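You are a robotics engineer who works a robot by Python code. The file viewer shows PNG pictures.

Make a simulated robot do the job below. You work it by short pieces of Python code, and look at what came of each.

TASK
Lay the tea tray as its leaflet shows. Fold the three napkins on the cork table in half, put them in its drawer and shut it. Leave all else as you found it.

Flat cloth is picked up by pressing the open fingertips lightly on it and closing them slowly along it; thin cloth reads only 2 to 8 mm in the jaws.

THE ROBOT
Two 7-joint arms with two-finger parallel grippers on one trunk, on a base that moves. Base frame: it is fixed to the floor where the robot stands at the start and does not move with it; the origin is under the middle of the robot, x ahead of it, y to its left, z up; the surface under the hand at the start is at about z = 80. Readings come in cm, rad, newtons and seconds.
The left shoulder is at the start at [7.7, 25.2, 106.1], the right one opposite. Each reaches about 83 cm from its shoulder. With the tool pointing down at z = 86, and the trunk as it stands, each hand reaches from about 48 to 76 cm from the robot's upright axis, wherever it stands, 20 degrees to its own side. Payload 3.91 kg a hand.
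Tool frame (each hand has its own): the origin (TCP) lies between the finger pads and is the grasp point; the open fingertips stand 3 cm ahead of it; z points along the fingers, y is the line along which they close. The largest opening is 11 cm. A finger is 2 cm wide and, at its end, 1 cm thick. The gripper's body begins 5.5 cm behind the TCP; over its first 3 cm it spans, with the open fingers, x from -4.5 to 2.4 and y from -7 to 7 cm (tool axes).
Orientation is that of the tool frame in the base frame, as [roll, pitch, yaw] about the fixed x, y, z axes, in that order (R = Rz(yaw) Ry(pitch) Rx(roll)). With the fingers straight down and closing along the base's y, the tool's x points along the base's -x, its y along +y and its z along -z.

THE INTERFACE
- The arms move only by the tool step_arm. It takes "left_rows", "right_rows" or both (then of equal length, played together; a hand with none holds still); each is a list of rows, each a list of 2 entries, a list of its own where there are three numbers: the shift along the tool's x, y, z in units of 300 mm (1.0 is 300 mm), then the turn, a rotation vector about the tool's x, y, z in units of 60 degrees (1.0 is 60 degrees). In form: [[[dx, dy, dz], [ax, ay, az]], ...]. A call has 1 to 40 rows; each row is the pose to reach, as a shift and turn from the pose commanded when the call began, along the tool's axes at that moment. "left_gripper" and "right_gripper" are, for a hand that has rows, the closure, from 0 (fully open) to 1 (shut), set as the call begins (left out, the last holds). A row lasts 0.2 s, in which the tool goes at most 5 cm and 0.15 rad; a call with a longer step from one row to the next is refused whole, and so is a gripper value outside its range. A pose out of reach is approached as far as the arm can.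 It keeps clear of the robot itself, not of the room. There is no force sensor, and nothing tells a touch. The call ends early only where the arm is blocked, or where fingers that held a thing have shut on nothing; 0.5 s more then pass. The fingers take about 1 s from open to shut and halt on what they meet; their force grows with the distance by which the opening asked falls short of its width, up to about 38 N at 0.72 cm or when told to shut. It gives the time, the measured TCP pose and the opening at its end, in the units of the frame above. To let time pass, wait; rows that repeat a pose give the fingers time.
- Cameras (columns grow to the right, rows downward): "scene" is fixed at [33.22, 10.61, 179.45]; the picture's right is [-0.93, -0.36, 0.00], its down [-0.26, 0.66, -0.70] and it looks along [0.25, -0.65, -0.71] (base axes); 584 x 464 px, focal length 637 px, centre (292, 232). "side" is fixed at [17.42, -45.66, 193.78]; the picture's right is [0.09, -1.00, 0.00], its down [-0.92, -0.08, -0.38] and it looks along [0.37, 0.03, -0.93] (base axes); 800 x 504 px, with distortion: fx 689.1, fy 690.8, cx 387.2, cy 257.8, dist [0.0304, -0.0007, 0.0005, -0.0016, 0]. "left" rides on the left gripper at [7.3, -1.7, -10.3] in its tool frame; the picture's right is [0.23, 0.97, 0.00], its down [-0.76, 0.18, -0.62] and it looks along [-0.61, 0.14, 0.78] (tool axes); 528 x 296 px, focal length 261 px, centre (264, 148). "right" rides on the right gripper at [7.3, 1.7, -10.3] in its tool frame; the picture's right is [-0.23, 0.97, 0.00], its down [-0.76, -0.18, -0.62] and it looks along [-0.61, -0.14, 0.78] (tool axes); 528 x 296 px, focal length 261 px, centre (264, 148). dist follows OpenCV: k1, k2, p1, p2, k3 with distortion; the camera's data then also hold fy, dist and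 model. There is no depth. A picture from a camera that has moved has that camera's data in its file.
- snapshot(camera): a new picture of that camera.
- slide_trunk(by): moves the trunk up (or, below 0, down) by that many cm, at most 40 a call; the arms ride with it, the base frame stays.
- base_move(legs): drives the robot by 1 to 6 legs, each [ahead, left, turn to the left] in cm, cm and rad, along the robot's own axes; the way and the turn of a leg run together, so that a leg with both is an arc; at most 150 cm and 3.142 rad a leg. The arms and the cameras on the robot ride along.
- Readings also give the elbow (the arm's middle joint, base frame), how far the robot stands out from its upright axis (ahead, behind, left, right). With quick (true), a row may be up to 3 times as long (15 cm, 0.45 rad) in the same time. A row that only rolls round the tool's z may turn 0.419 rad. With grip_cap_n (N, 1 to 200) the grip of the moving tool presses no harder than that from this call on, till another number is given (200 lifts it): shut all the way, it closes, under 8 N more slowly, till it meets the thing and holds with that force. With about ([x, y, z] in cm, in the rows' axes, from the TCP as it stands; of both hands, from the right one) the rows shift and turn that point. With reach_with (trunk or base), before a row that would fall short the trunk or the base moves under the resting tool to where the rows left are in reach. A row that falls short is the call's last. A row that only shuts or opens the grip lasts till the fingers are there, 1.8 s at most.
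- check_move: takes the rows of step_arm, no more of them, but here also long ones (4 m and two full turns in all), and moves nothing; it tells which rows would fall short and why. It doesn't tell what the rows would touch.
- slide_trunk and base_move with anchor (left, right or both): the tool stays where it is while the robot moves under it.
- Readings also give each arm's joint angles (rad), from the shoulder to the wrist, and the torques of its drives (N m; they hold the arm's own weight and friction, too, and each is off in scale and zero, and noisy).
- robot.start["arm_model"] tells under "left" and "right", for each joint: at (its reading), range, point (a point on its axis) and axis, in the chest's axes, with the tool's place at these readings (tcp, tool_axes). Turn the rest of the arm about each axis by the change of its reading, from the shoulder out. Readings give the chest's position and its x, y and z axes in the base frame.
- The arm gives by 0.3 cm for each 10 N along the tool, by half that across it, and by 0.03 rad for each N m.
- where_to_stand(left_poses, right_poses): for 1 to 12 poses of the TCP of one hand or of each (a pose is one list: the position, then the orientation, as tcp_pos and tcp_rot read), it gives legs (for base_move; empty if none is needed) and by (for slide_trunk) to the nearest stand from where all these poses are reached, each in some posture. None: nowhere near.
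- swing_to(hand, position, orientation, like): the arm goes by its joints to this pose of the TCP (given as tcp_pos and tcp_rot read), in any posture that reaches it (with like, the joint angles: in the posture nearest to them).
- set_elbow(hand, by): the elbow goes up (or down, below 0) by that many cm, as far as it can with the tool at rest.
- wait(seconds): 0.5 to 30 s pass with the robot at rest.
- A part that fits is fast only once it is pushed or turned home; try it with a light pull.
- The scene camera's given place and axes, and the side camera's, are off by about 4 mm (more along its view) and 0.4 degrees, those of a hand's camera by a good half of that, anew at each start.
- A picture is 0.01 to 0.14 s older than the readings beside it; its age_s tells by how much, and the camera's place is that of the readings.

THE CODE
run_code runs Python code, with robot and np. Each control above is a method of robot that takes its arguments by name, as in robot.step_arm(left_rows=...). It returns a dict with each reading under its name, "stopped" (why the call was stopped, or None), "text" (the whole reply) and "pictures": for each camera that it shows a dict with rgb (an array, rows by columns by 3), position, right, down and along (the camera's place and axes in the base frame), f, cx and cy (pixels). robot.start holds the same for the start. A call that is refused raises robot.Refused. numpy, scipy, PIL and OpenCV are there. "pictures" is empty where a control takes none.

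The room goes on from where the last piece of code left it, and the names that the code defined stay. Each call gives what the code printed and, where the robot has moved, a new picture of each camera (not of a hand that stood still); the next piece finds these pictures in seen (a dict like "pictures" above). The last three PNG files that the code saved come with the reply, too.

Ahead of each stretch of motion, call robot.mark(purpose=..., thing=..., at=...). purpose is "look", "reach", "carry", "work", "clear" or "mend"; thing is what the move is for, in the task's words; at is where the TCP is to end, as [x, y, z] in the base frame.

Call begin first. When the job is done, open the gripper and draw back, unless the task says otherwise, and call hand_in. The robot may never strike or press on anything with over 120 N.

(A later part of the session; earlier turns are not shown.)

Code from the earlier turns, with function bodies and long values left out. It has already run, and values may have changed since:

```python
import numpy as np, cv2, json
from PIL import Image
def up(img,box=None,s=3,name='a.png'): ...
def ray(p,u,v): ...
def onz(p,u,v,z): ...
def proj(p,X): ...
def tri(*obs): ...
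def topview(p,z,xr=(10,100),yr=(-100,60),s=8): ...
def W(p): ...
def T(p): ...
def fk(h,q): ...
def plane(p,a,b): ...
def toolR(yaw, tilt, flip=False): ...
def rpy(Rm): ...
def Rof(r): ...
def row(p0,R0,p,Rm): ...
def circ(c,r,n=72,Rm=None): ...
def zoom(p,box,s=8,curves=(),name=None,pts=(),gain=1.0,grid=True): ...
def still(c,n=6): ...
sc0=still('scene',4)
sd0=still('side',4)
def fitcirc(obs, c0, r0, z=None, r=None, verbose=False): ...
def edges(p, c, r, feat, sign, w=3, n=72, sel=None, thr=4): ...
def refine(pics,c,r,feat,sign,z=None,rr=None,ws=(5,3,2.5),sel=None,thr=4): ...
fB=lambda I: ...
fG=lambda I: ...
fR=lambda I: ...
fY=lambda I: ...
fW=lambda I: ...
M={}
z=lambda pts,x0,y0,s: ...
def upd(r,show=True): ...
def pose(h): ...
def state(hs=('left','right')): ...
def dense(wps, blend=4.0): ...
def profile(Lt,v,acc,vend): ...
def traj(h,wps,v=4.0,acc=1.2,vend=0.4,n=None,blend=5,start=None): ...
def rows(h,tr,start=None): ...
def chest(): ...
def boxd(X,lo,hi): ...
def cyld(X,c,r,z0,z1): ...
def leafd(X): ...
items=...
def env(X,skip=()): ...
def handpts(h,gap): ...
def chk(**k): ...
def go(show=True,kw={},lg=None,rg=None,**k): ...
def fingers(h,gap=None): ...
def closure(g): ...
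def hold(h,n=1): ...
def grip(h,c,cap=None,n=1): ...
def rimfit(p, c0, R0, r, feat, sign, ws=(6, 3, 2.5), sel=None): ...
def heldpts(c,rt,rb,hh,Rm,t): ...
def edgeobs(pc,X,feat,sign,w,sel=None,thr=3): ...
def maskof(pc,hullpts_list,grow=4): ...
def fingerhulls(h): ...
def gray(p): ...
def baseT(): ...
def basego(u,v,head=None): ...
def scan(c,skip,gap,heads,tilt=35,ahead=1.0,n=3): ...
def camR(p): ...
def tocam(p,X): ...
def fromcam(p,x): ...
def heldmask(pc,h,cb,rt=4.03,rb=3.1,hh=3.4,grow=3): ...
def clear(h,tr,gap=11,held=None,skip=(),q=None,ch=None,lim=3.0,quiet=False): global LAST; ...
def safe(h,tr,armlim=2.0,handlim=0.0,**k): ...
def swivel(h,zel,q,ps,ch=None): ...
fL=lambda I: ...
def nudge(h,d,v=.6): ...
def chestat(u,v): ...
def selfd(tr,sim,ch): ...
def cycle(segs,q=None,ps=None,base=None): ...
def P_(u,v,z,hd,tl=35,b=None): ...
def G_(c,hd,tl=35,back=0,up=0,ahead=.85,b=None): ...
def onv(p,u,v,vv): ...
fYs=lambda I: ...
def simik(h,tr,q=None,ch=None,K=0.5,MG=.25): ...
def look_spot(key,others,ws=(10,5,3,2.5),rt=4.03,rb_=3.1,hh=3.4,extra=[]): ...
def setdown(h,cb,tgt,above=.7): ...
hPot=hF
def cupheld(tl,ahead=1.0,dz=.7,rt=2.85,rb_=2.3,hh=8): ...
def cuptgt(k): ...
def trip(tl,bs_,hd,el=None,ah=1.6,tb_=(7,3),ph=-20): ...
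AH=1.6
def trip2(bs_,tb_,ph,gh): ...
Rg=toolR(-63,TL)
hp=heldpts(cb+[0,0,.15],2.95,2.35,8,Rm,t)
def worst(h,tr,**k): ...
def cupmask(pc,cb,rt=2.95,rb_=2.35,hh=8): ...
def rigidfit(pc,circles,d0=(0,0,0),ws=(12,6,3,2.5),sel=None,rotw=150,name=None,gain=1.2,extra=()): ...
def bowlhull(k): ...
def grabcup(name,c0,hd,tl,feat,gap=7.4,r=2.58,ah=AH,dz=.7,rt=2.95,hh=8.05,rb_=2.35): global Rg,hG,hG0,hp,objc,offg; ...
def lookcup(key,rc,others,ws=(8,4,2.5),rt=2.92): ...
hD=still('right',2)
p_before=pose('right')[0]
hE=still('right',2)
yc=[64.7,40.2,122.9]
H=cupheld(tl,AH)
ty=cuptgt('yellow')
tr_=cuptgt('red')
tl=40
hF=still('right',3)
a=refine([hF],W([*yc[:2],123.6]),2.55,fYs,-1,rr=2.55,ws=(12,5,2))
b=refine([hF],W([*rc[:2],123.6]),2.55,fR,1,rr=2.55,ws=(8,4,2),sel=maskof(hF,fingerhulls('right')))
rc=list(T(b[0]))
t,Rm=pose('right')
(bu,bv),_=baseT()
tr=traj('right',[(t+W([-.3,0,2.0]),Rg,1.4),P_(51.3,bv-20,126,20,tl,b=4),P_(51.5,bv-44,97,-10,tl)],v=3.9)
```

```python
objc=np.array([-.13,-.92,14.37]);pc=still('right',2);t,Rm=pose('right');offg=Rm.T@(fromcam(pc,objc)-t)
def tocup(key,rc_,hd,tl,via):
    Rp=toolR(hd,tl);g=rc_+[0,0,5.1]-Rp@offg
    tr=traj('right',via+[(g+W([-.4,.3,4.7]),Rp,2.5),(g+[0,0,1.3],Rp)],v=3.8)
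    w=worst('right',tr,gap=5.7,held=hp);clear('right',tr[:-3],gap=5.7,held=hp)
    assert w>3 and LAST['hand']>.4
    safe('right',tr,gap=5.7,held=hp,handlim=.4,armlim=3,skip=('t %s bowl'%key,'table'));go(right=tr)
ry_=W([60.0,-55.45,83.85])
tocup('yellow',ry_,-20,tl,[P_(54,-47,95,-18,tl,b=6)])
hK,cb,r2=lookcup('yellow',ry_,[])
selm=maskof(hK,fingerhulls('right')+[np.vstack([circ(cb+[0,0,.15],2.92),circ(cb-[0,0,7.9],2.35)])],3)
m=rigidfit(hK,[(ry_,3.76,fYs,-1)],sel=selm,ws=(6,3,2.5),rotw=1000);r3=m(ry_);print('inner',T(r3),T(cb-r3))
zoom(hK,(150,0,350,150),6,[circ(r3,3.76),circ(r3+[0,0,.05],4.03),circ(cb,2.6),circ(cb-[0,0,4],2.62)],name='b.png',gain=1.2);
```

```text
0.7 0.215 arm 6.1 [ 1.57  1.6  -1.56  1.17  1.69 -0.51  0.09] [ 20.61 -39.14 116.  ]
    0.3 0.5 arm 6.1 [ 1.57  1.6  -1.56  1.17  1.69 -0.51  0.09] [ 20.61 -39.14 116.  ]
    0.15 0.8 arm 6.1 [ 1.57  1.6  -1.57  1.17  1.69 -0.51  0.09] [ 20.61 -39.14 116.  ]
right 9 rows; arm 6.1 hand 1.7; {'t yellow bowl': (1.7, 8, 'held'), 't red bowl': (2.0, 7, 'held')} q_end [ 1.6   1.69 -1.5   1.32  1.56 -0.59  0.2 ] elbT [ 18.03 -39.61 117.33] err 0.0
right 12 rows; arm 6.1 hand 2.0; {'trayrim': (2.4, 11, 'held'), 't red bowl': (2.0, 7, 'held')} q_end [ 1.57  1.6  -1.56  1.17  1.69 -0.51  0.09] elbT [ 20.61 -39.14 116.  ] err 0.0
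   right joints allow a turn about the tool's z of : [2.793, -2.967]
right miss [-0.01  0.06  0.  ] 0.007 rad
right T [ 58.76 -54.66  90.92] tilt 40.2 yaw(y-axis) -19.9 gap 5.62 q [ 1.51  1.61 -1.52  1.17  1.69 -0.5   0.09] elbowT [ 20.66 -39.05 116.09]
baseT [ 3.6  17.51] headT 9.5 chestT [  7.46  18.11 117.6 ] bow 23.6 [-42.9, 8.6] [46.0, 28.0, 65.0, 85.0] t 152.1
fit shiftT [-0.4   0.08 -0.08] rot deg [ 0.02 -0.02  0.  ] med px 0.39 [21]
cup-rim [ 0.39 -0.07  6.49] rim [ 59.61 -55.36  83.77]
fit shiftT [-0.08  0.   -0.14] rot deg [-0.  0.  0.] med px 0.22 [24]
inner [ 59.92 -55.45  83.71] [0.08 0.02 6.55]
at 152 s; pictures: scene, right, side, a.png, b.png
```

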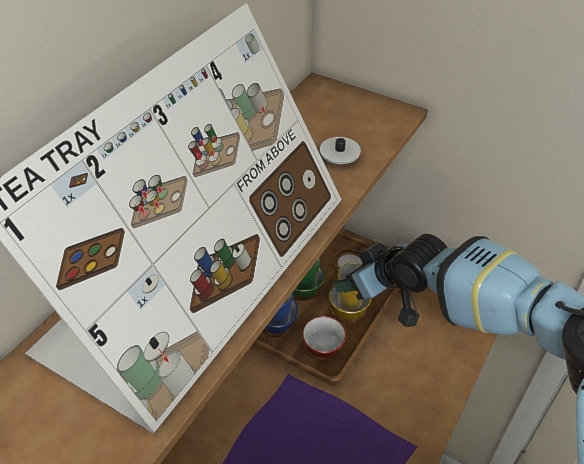

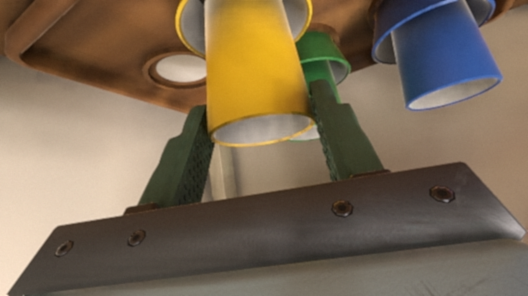

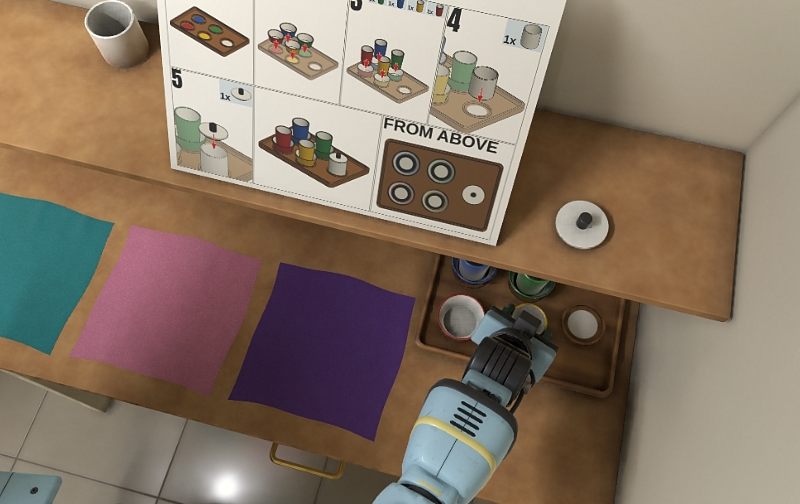

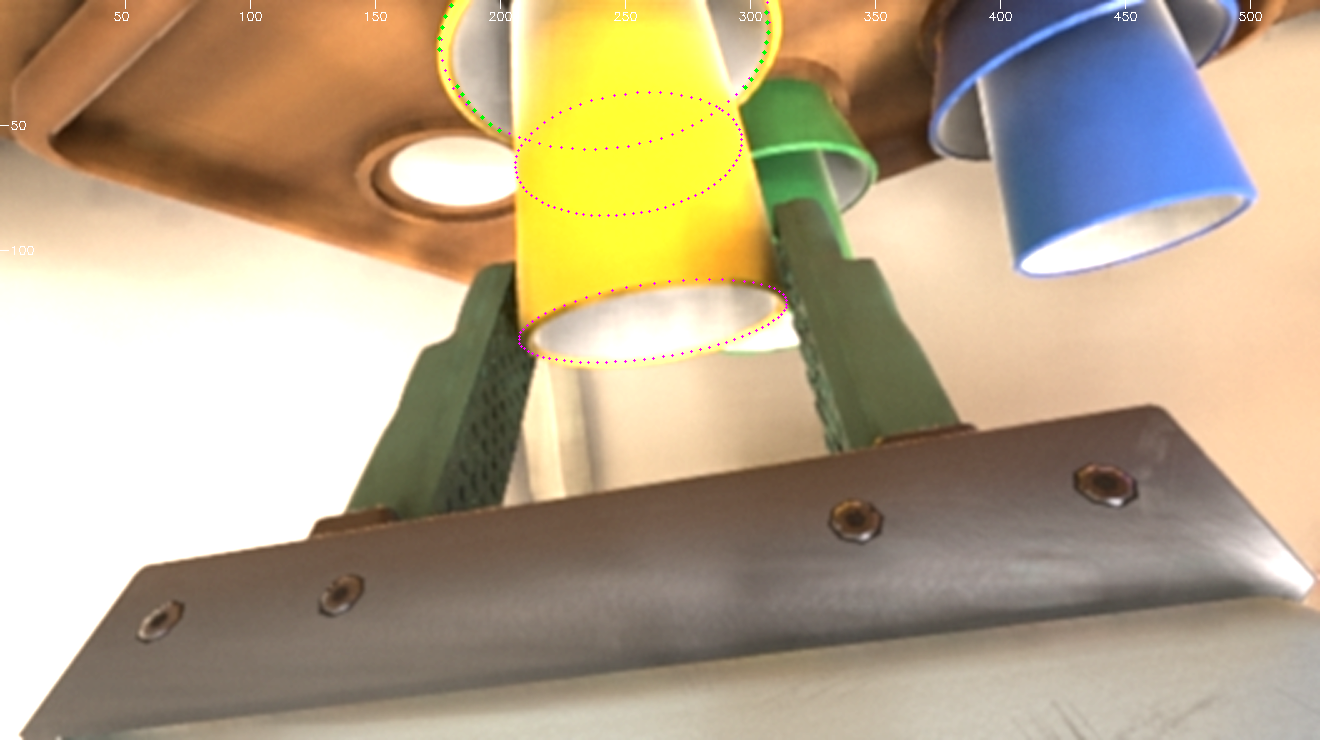

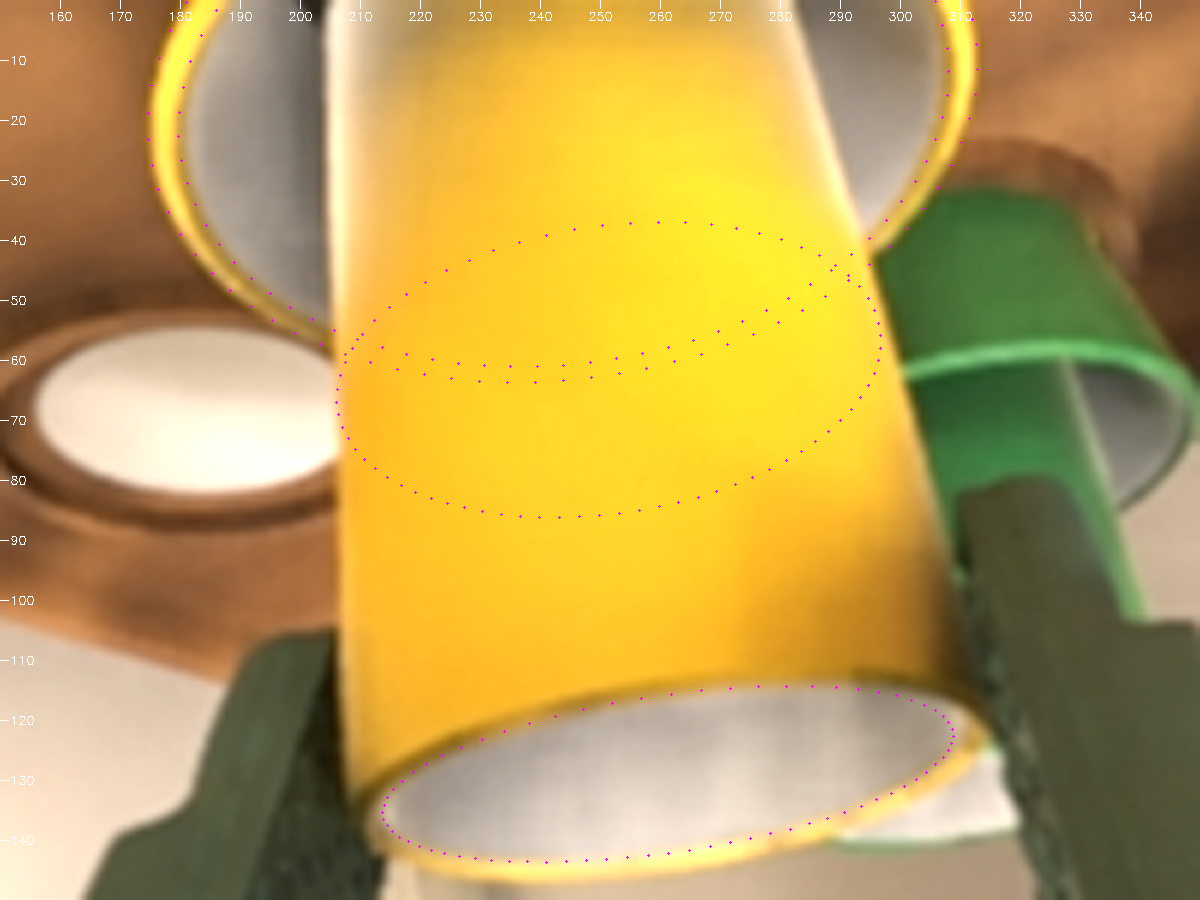

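```python
nudge('right',W([-.12,0,-1.42]),v=.8)
hD=still('right',2);p_before=pose('right')[0]
robot.mark(purpose='clear',thing='yellow cup',at=list(W([54,-52,95])))
grip('right',closure(7.4))
hE=still('right',2);sh=cv2.phaseCorrelate(gray(hD)[100:160,215:305],gray(hE)[100:160,215:305])[0];print('shift on release',sh,'tcp',T(pose('right')[0]-p_before))
Image.fromarray(np.hstack([zoom(hD,(160,0,330,160),4.5,gain=1.1),zoom(hE,(160,0,330,160),4.5,gain=1.1)])).save('b.png')
items['t yellow cup']=([60,-55.45],2.95,80.9,88.9)
assert np.hypot(*sh)<4
t,Rm=pose('right');rc[2]=122.9
tr=traj('right',[(t-Rm[:,2]*6.5,Rm,3),P_(51,-36,102,0,tl,b=10),P_(52,-8,127,18,tl)],v=4.3);safe('right',tr,gap=7.4,handlim=.5,armlim=3)
robot.mark(purpose='reach',thing='red cup',at=list(G_(rc,22,tl,ahead=AH)[0]))
go(right=tr,show=False);basego(5,46)
tr=traj('right',[G_(rc,22,tl,back=6.5,ahead=AH)],v=4.2);safe('right',tr,gap=7.4,handlim=1.5,armlim=3)
go(right=tr)
hF=still('right',3)
a=refine([hF],W([*rc[:2],123.6]),2.58,fR,1,rr=2.58,ws=(12,5,2));print('R',T(a[0]),a[2:])
zoom(hF,(130,0,370,170),6,[circ(a[0],2.58),circ(a[0],2.9),circ(a[0]-[0,0,8],2.3)],name='a.png');
```

```text
right joints allow a turn about the tool's z of : [2.793, -2.967]
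right miss [ 0.05  0.11 -0.03] 0.002 rad
gap 7.42 None
shift on release (0.20910419809069936, -3.4234318547203983) tcp [ 0.02 -0.02  0.02]
right 19 rows; arm 6.3 hand 0.4; {'shelf': (2.8, 12, 'finger'), 't yellow cup': (0.4, 0, 'finger')} q_end [ 2.2   1.19 -0.92  2.1   1.59 -1.76  0.75] elbT [ 31.94 -33.8  121.65] err 0.0
Traceback (most recent call last):
  File "code70", line 11, in <module>
    tr=traj('right',[(t-Rm[:,2]*6.5,Rm,3),P_(51,-36,102,0,tl,b=10),P_(52,-8,127,18,tl)],v=4.3);safe('right',tr,gap=7.4,handlim=.5,armlim=3)
                                                                                               ~~~~^^^^^^^^^^^^^^^^^^^^^^^^^^^^^^^^^^^^^^^^
  File "code32", line 19, in safe
    if LAST['arm']<armlim or LAST['hand']<handlim or not txt.startswith('every'): raise RuntimeError('not run: %s %s'%(LAST,txt))
                                                                                  ^^^^^^^^^^^^^^^^^^^^^^^^^^^^^^^^^^^^^^^^^^^^^^^
RuntimeError: not run: {'arm': np.float64(6.3444514324031065), 'hand': np.float64(0.36351182686043115), 'err': np.float64(0.005581634238358755)} every row is in reach
at 154 s; pictures: scene, right, side, b.png
```

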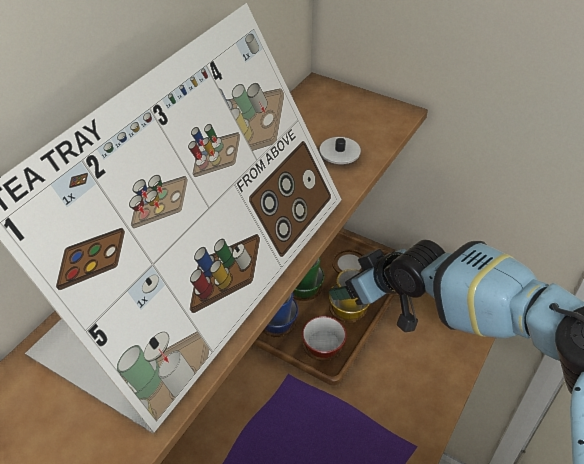

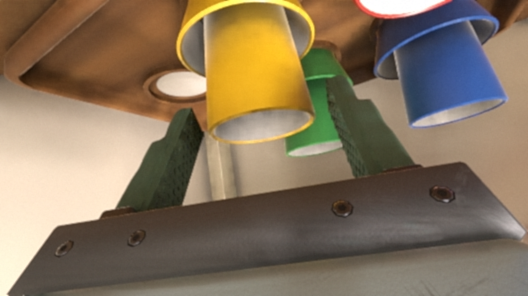

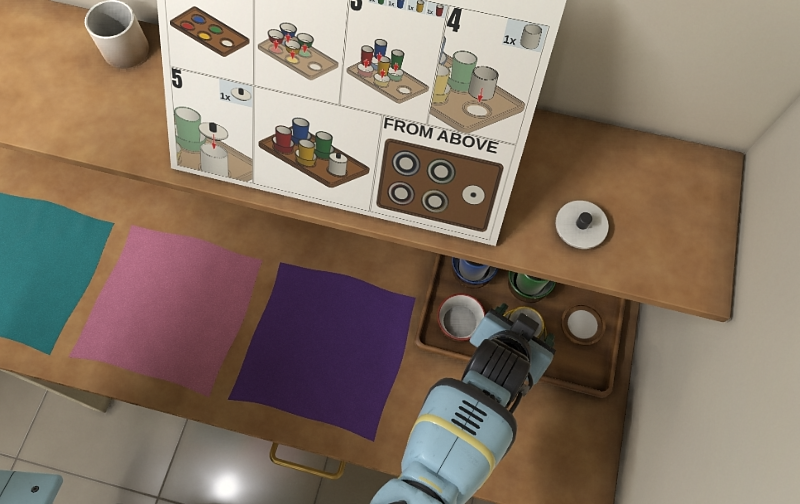

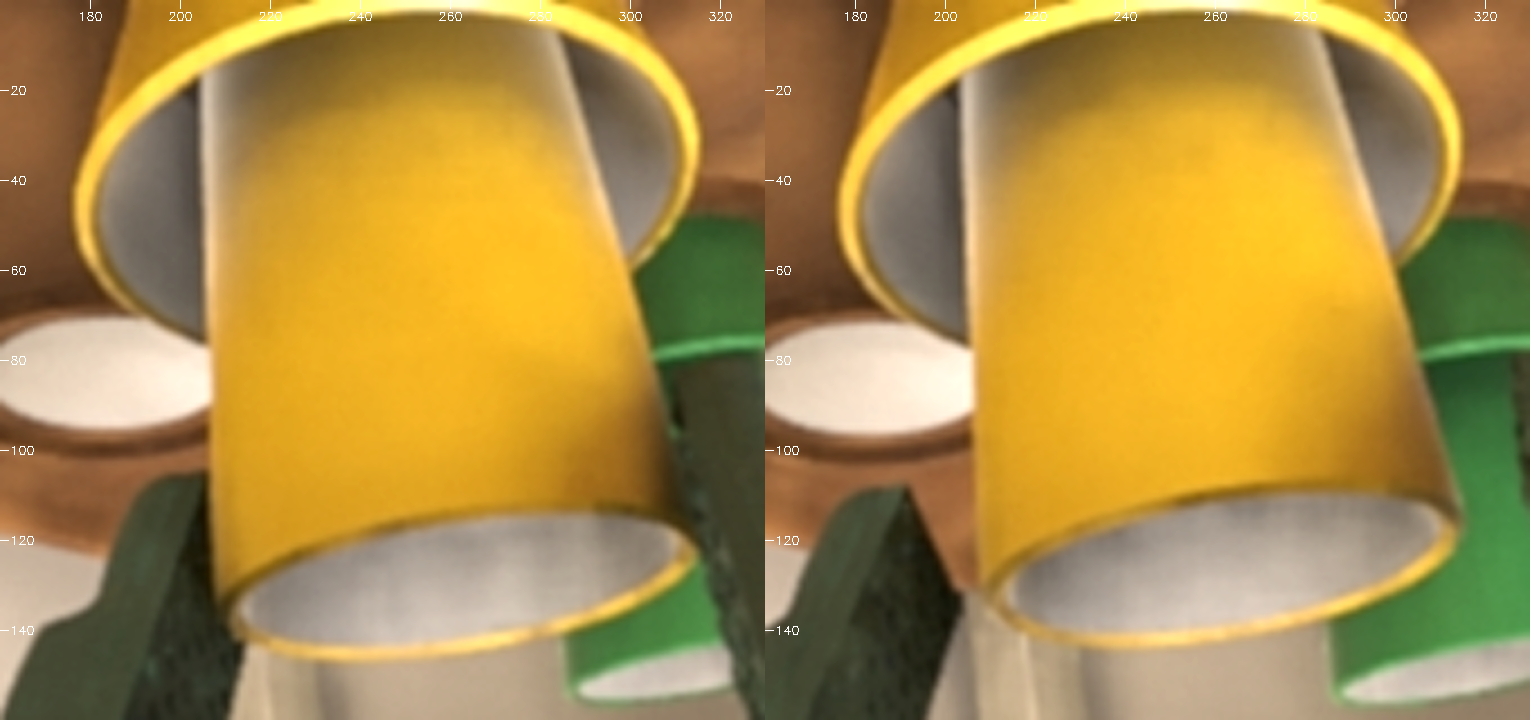

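```python
items['t yellow cup']=(T(t+Rm@np.array([-.63,0,1.48]))[:2],2.92,80.9,88.8)
tr=traj('right',[(t-Rm[:,2]*6.5,Rm,3),P_(50.5,-36,102,0,tl,b=10),P_(51.5,-8,127,18,tl)],v=4.3);safe('right',tr,gap=7.4,handlim=.5,armlim=3)
robot.mark(purpose='reach',thing='red cup',at=list(G_(rc,22,tl,ahead=AH)[0]))
go(right=tr,show=False);basego(5,46)
tr=traj('right',[G_(rc,22,tl,back=6.5,ahead=AH)],v=4.2);safe('right',tr,gap=7.4,handlim=1.5,armlim=3)
go(right=tr)
hF=still('right',3)
a=refine([hF],W([*rc[:2],123.6]),2.58,fR,1,rr=2.58,ws=(12,5,2));print('R',T(a[0]),a[2:])
zoom(hF,(130,0,370,170),6,[circ(a[0],2.58),circ(a[0],2.9),circ(a[0]-[0,0,8],2.3)],name='a.png');
```

```text
right 19 rows; arm 6.6 hand 0.8; {'t yellow cup': (0.8, 0, 'finger')} q_end [ 2.2   1.2  -0.91  2.12  1.6  -1.76  0.76] elbT [ 31.79 -33.91 121.61] err 0.0
   right joints allow a turn about the tool's z of : [2.094, -3.665]
right miss [-0.07  0.11 -0.14] 0.006 rad
left T [34.21 96.29 95.11] tilt 10.3 yaw(y-axis) 15.4 gap 10.99 q [ 1.82  1.64 -1.52  2.21  1.4  -1.33  0.69] elbowT [  1.62 104.67 116.91]
right T [ 52.89  20.29 126.85] tilt 40.3 yaw(y-axis) 17.8 gap 7.42 q [ 2.07  1.16 -0.75  2.13  1.56 -1.83  0.77] elbowT [ 34.59  -4.92 120.31]
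baseT [ 5.24 46.21] headT 9.5 chestT [  8.88  46.34 117.61] bow 23.6 [-42.9, 8.6] [46.0, 28.0, 65.0, 63.0] t 161.1
right 10 rows; arm 10.9 hand 3.6; {} q_end [ 2.33  0.55 -1.28  1.35  1.37 -1.52  0.58] elbT [ 44.7   11.57 127.8 ] err 0.0
   right joints allow a turn about the tool's z of : [2.618, -3.491]
right miss [-0.04  0.15  0.03] 0.004 rad
right T [ 71.23  37.95 129.13] tilt 40.1 yaw(y-axis) 22.2 gap 7.42 q [ 2.21  0.51 -1.05  1.35  1.22 -1.64  0.55] elbowT [ 46.07  13.1  124.9 ]
baseT [ 5.24 46.24] headT 9.5 chestT [  8.9   46.47 117.53] bow 23.7 [-42.9, 8.6] [67.0, 28.0, 65.0, 47.0] t 163.4
R [ 75.57  39.61 123.71] (0.020529731664929444, [72])
at 163 s; pictures: scene, right, left, side, a.png
```

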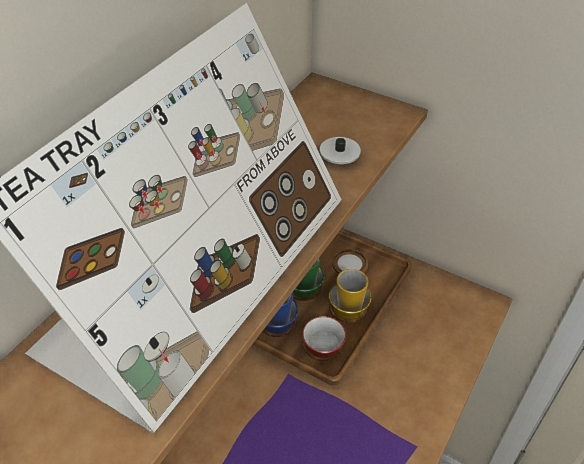

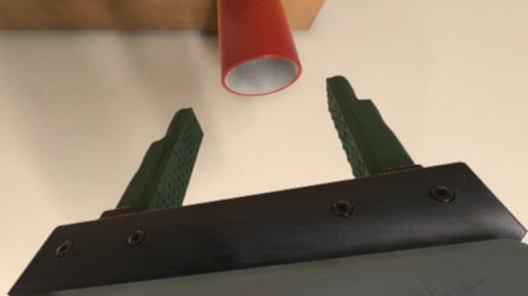

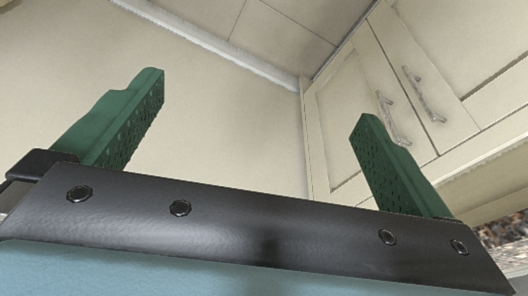

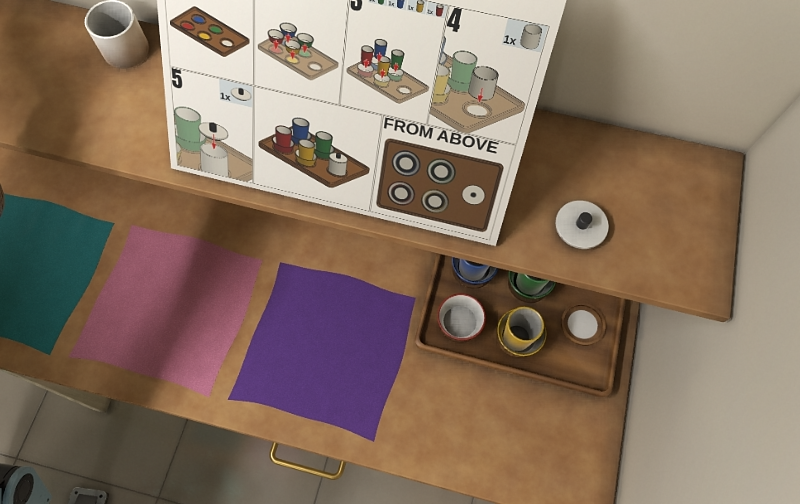

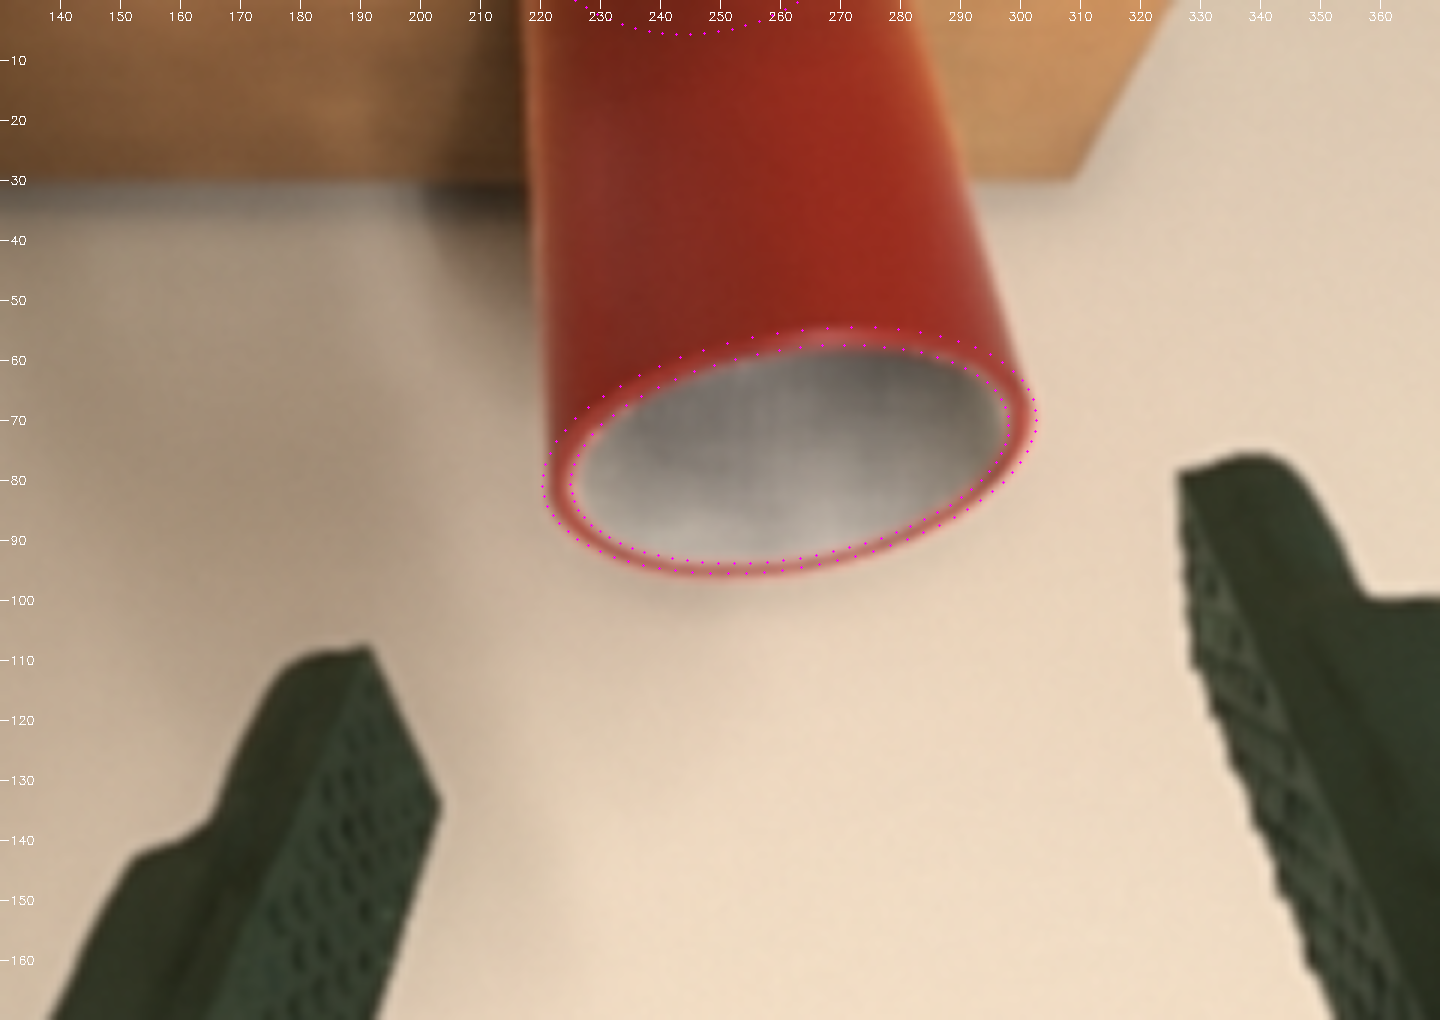

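```python
grabcup('red cup',a[0],22,tl,(fR,1),r=2.58)
t,Rm=pose('right');(bu,bv),_=baseT()
tr=traj('right',[(t+W([-.3,0,2.0]),Rg,1.4),P_(51.5,bv-21,126,20,tl,b=4),P_(51.5,bv-46,97,-8,tl)],v=3.9)
safe('right',tr,gap=5.7,held=hp,handlim=.3,armlim=3)
robot.mark(purpose='carry',thing='red cup',at=list(G_(tr_,-10,tl,ahead=AH)[0]))
go(right=tr,show=False);basego(4.5,18)
pc=still('right',2);t,Rm=pose('right');offg=Rm.T@(fromcam(pc,objc)-t)
rr_=W([60.0,-45.3,83.75])
tocup('red',rr_,-10,tl,[])
hK=still('right',3);cb=fromcam(hK,objc)
selm=maskof(hK,fingerhulls('right')+[np.vstack([circ(cb+[0,0,.15],2.92),circ(cb-[0,0,7.9],2.35)])],3)
m=rigidfit(hK,[(rr_,3.76,fR,1)],sel=selm,ws=(7,3,2.5),rotw=1000);r3=m(rr_);print('inner',T(r3),T(cb-r3))
zoom(hK,(150,0,350,150),6,[circ(r3,3.76),circ(r3+[0,0,.05],4.03),circ(cb,2.6),circ(cb-[0,0,4],2.62)],name='b.png',gain=1.2);
```

```text
right 5 rows; arm 5.8 hand 0.6; {'wallB': (2.2, 4, 'finger'), 'red cup': (0.6, 2, 'finger')} q_end [ 2.15  0.48 -1.13  1.29  1.19 -1.51  0.53] elbT [ 46.7   14.01 123.09] err 0.0
   right joints allow a turn about the tool's z of : [3.316, -3.491]
right miss [ 0.05 -0.04  0.02] 0.005 rad
joint [ 75.81  39.69 123.58] (np.float64(2.6110003399310027), 0.021594457996032462, [72, 66]) tool [-0.52 -0.15  1.32]
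gap 5.71 None
px shift on closing [-0.1  0.4]
objc [-0.15 -0.94 14.19] offg [-0.53 -0.22  1.32]
right 21 rows; arm 7.6 hand 0.5; {'shelf': (0.5, 0, 'held'), 'wallB': (2.4, 0, 'held')} q_end [ 1.92  1.91 -1.71  2.29  0.91 -0.91  0.92] elbT [ 12.06 -11.37 116.82] err 0.0
   right joints allow a turn about the tool's z of : [2.094, -6.109]
right miss [-0.04 -0.06  0.12] 0.007 rad
left T [33.57 68.03 95.07] tilt 10.3 yaw(y-axis) 15.4 gap 10.99 q [ 1.82  1.64 -1.52  2.21  1.4  -1.34  0.69] elbowT [  0.97  76.27 116.8 ]
right T [ 50.78 -28.22  97.14] tilt 39.8 yaw(y-axis) -7.7 gap 5.71 q [ 1.55  1.91 -1.42  2.29  0.9  -0.81  1.01] elbowT [ 12.22 -39.53 120.71]
baseT [ 4.86 17.63] headT 9.3 chestT [  8.25  18.15 117.59] bow 23.6 [-42.8, 8.6] [42.0, 28.0, 65.0, 64.0] t 173.9
    0.7 0.215 arm 6.1 [ 1.45  1.7  -1.47  1.54  1.42 -0.47  0.34] [ 18.71 -39.49 117.77]
    0.3 0.5 arm 6.1 [ 1.45  1.7  -1.47  1.54  1.42 -0.47  0.34] [ 18.71 -39.49 117.77]
    0.15 0.8 arm 6.1 [ 1.46  1.7  -1.48  1.54  1.42 -0.47  0.34] [ 18.69 -39.5  117.74]
right 6 rows; arm 6.1 hand 1.7; {'t red bowl': (1.7, 5, 'held')} q_end [ 1.48  1.77 -1.41  1.66  1.38 -0.56  0.4 ] elbT [ 16.68 -39.65 119.03] err 0.0
right 9 rows; arm 6.1 hand 2.3; {'trayrim': (2.3, 8, 'held')} q_end [ 1.45  1.7  -1.47  1.54  1.42 -0.47  0.34] elbT [ 18.71 -39.49 117.77] err 0.0
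   right joints allow a turn about the tool's z of : [2.618, -3.316]
right miss [-0.02 -0.09 -0.06] 0.003 rad
right T [ 58.8  -44.93  90.75] tilt 39.9 yaw(y-axis) -9.8 gap 5.71 q [ 1.39  1.7  -1.42  1.54  1.44 -0.46  0.33] elbowT [ 18.79 -39.54 117.88]
baseT [ 4.86 17.6 ] headT 9.3 chestT [  8.23  18.06 117.58] bow 23.6 [-42.8, 8.6] [47.0, 28.0, 65.0, 76.0] t 176.3
fit shiftT [ 0.09 -0.02 -0.16] rot deg [-0.  0.  0.] med px 0.11 [24]
inner [ 60.09 -45.32  83.59] [-0.11 -0.1   6.5 ]
at 176 s; pictures: scene, right, left, side, a.png, b.png
```

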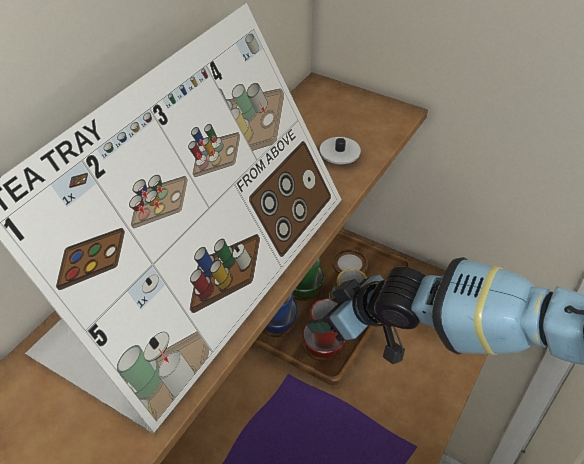

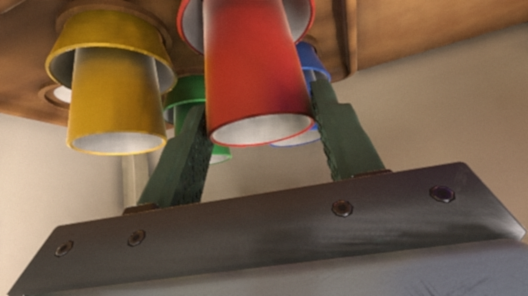

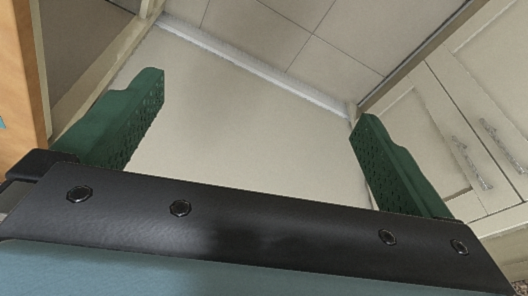

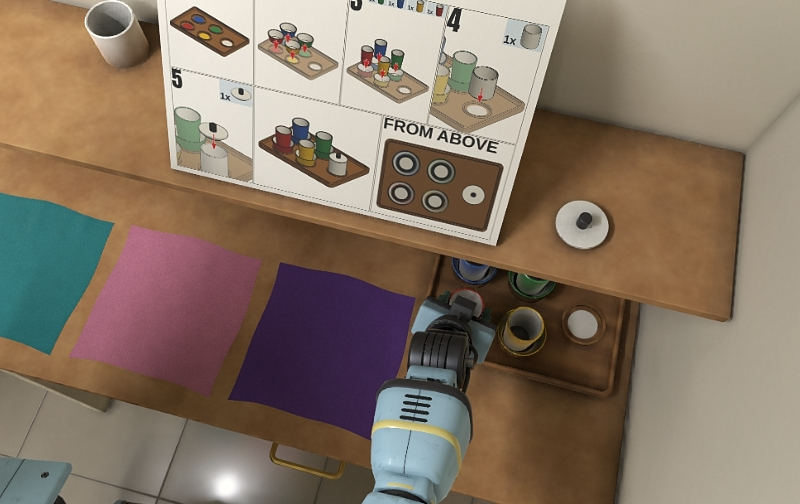

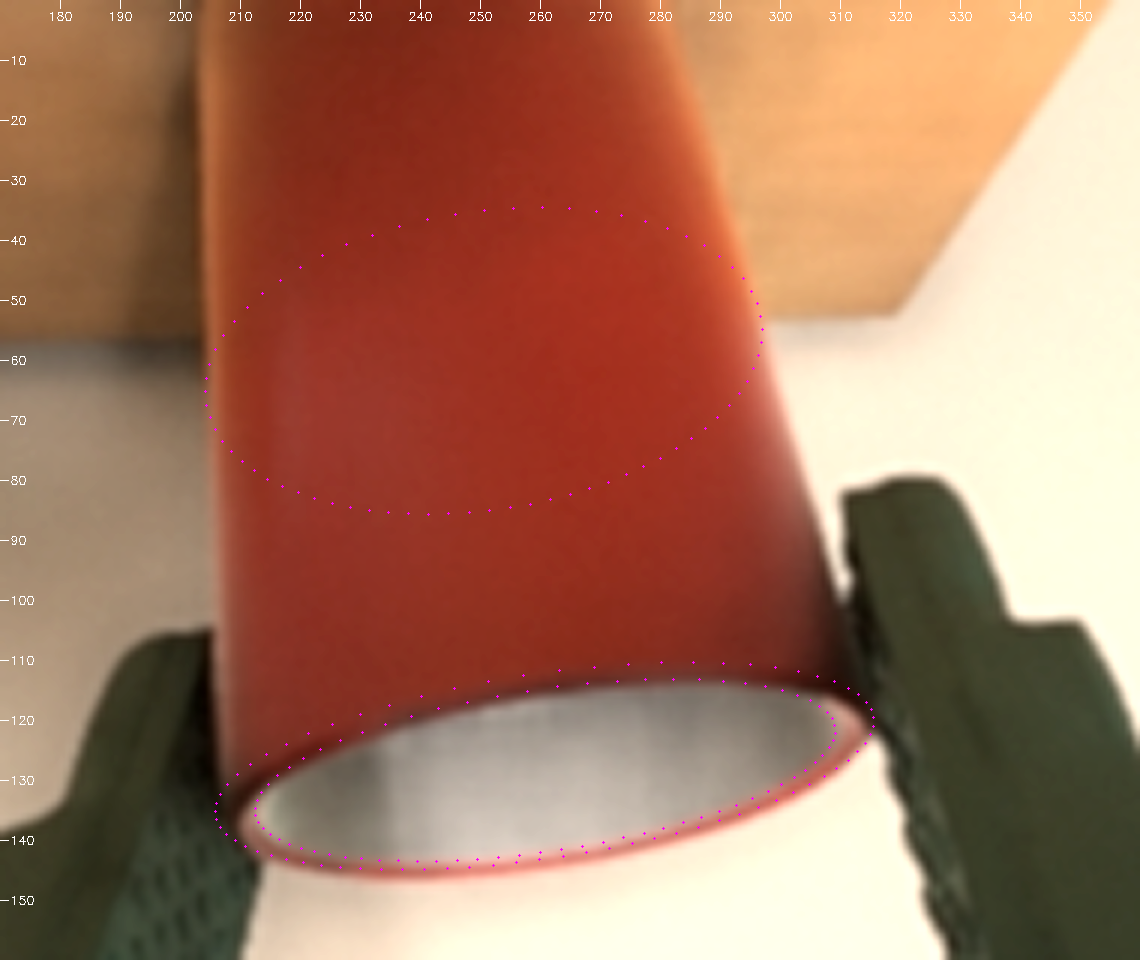

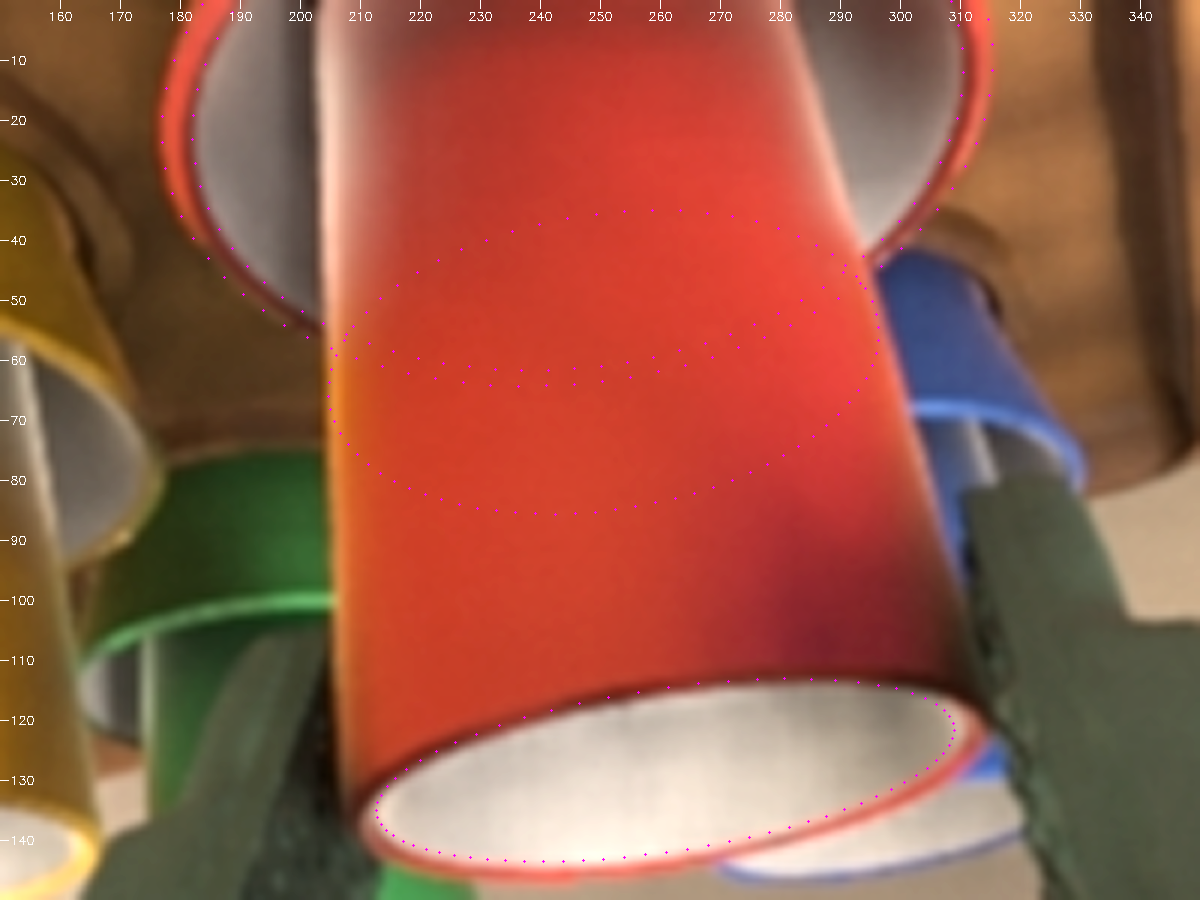

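```python
nudge('right',W([.08,.08,-1.55]),v=.8)
hD=still('right',2);p_before=pose('right')[0]
robot.mark(purpose='clear',thing='red cup',at=list(W([54,-44,95])))
grip('right',closure(7.6))
hE=still('right',2);sh=cv2.phaseCorrelate(gray(hD)[100:160,215:305],gray(hE)[100:160,215:305])[0];print('shift on release',sh,'tcp',T(pose('right')[0]-p_before))
t,Rm=pose('right');items['t red cup']=(T(t+Rm@np.array([-.53,0,1.32]))[:2],2.92,80.9,88.8)
for u,v in[(57,226),(466,162)]:
    o,d=ray(hE,u,v);o=Rm.T@(o-t);d=Rm.T@d;print('rail corner',o+d*(2.4-o[0])/d[0])
for tl_,dz in((35,1.0),(35,1.8),(30,1.8)):
    print(tl_,dz);scan([65.0,-65.55,86.7-dz],('table','trayrim'),7.6,range(-10,25,8),tilt=tl_,ahead=1.2)
scan([76,8.2,120.3],('pot','shelf'),7.8,range(-30,40,15),tilt=35,ahead=1.2)
pf=fitcirc([(hPot,np.array([(75,144),(80,152),(97,157.5),(120,159),(82,136.5),(100,132),(125,131),(146,135)])),(sd0,z([(592,155),(630,65),(720,10),(880,25),(932,110),(890,205),(750,268),(640,235)],0,0,7))],W([76,8.2,121.8]),3.1);print('pot',T(pf[0]),pf[1:])
zoom(sd0,(545,195,625,260),14,[circ(M['lid'][0],3.24)],name='a.png');zoom(sc0,(312,130,368,172),20,name='b.png');zoom(hPot,(60,45,180,170),8,name='c.png');
```

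```text
right joints allow a turn about the tool's z of : [2.618, -3.316]
right miss [-0.02  0.01  0.03] 0.002 rad
gap 7.61 None
shift on release (0.07489681877610366, 0.22575831703046134) tcp [-0.01  0.04 -0.01]
rail corner [ 2.4  -5.58 -5.89]
rail corner [ 2.4   5.34 -5.89]
35 1.0
-10 [('t yellow cup', 1.0), ('t green bowl', 2.4), ('t yellow bowl', 3.0)]
-2 [('t yellow cup', 1.1), ('t green bowl', 2.4), ('t yellow bowl', 2.7)]
6 [('t yellow cup', 1.8), ('wallR', 1.9), ('t green bowl', 2.5)]
14 [('wallR', 0.5), ('t yellow bowl', 2.4), ('t yellow cup', 2.8)]
22 [('wallR', -0.8), ('t yellow bowl', 2.4), ('t green bowl', 3.3)]
35 1.8
-10 [('t yellow cup', 0.2), ('t green bowl', 2.2), ('t yellow bowl', 2.7)]
-2 [('t yellow cup', 0.5), ('t green bowl', 2.2), ('t yellow bowl', 2.2)]
6 [('t yellow cup', 1.5), ('wallR', 1.9), ('t yellow bowl', 2.0)]
14 [('wallR', 0.5), ('t yellow bowl', 1.9), ('t yellow cup', 2.3)]
22 [('wallR', -0.8), ('t yellow bowl', 2.0), ('t yellow cup', 3.1)]
30 1.8
-10 [('t yellow cup', 0.7), ('t green bowl', 2.3), ('t yellow bowl', 2.7)]
-2 [('t yellow cup', 0.8), ('t green bowl', 2.3), ('t yellow bowl', 2.3)]
6 [('t yellow cup', 1.5), ('wallR', 2.0), ('t yellow bowl', 2.0)]
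14 [('wallR', 0.7), ('t yellow bowl', 2.0), ('t yellow cup', 2.4)]
22 [('wallR', -0.3), ('t yellow bowl', 2.1), ('shelf', 3.0)]
-30 [('wallB', 0.9), ('leaflet', 6.6), ('table', 38.5)]
-15 [('wallB', 1.9), ('leaflet', 5.9), ('table', 38.5)]
0 [('wallB', 3.1), ('leaflet', 5.6), ('table', 38.5)]
15 [('wallB', 1.9), ('leaflet', 3.3), ('table', 38.5)]
30 [('leaflet', 0.8), ('wallB', 0.9), ('table', 38.5)]
pot [ 76.1    8.26 121.88] (np.float64(3.1499284940844774), 0.1295607802149134)
at 178 s; pictures: scene, right, side, a.png, b.png, c.png
```

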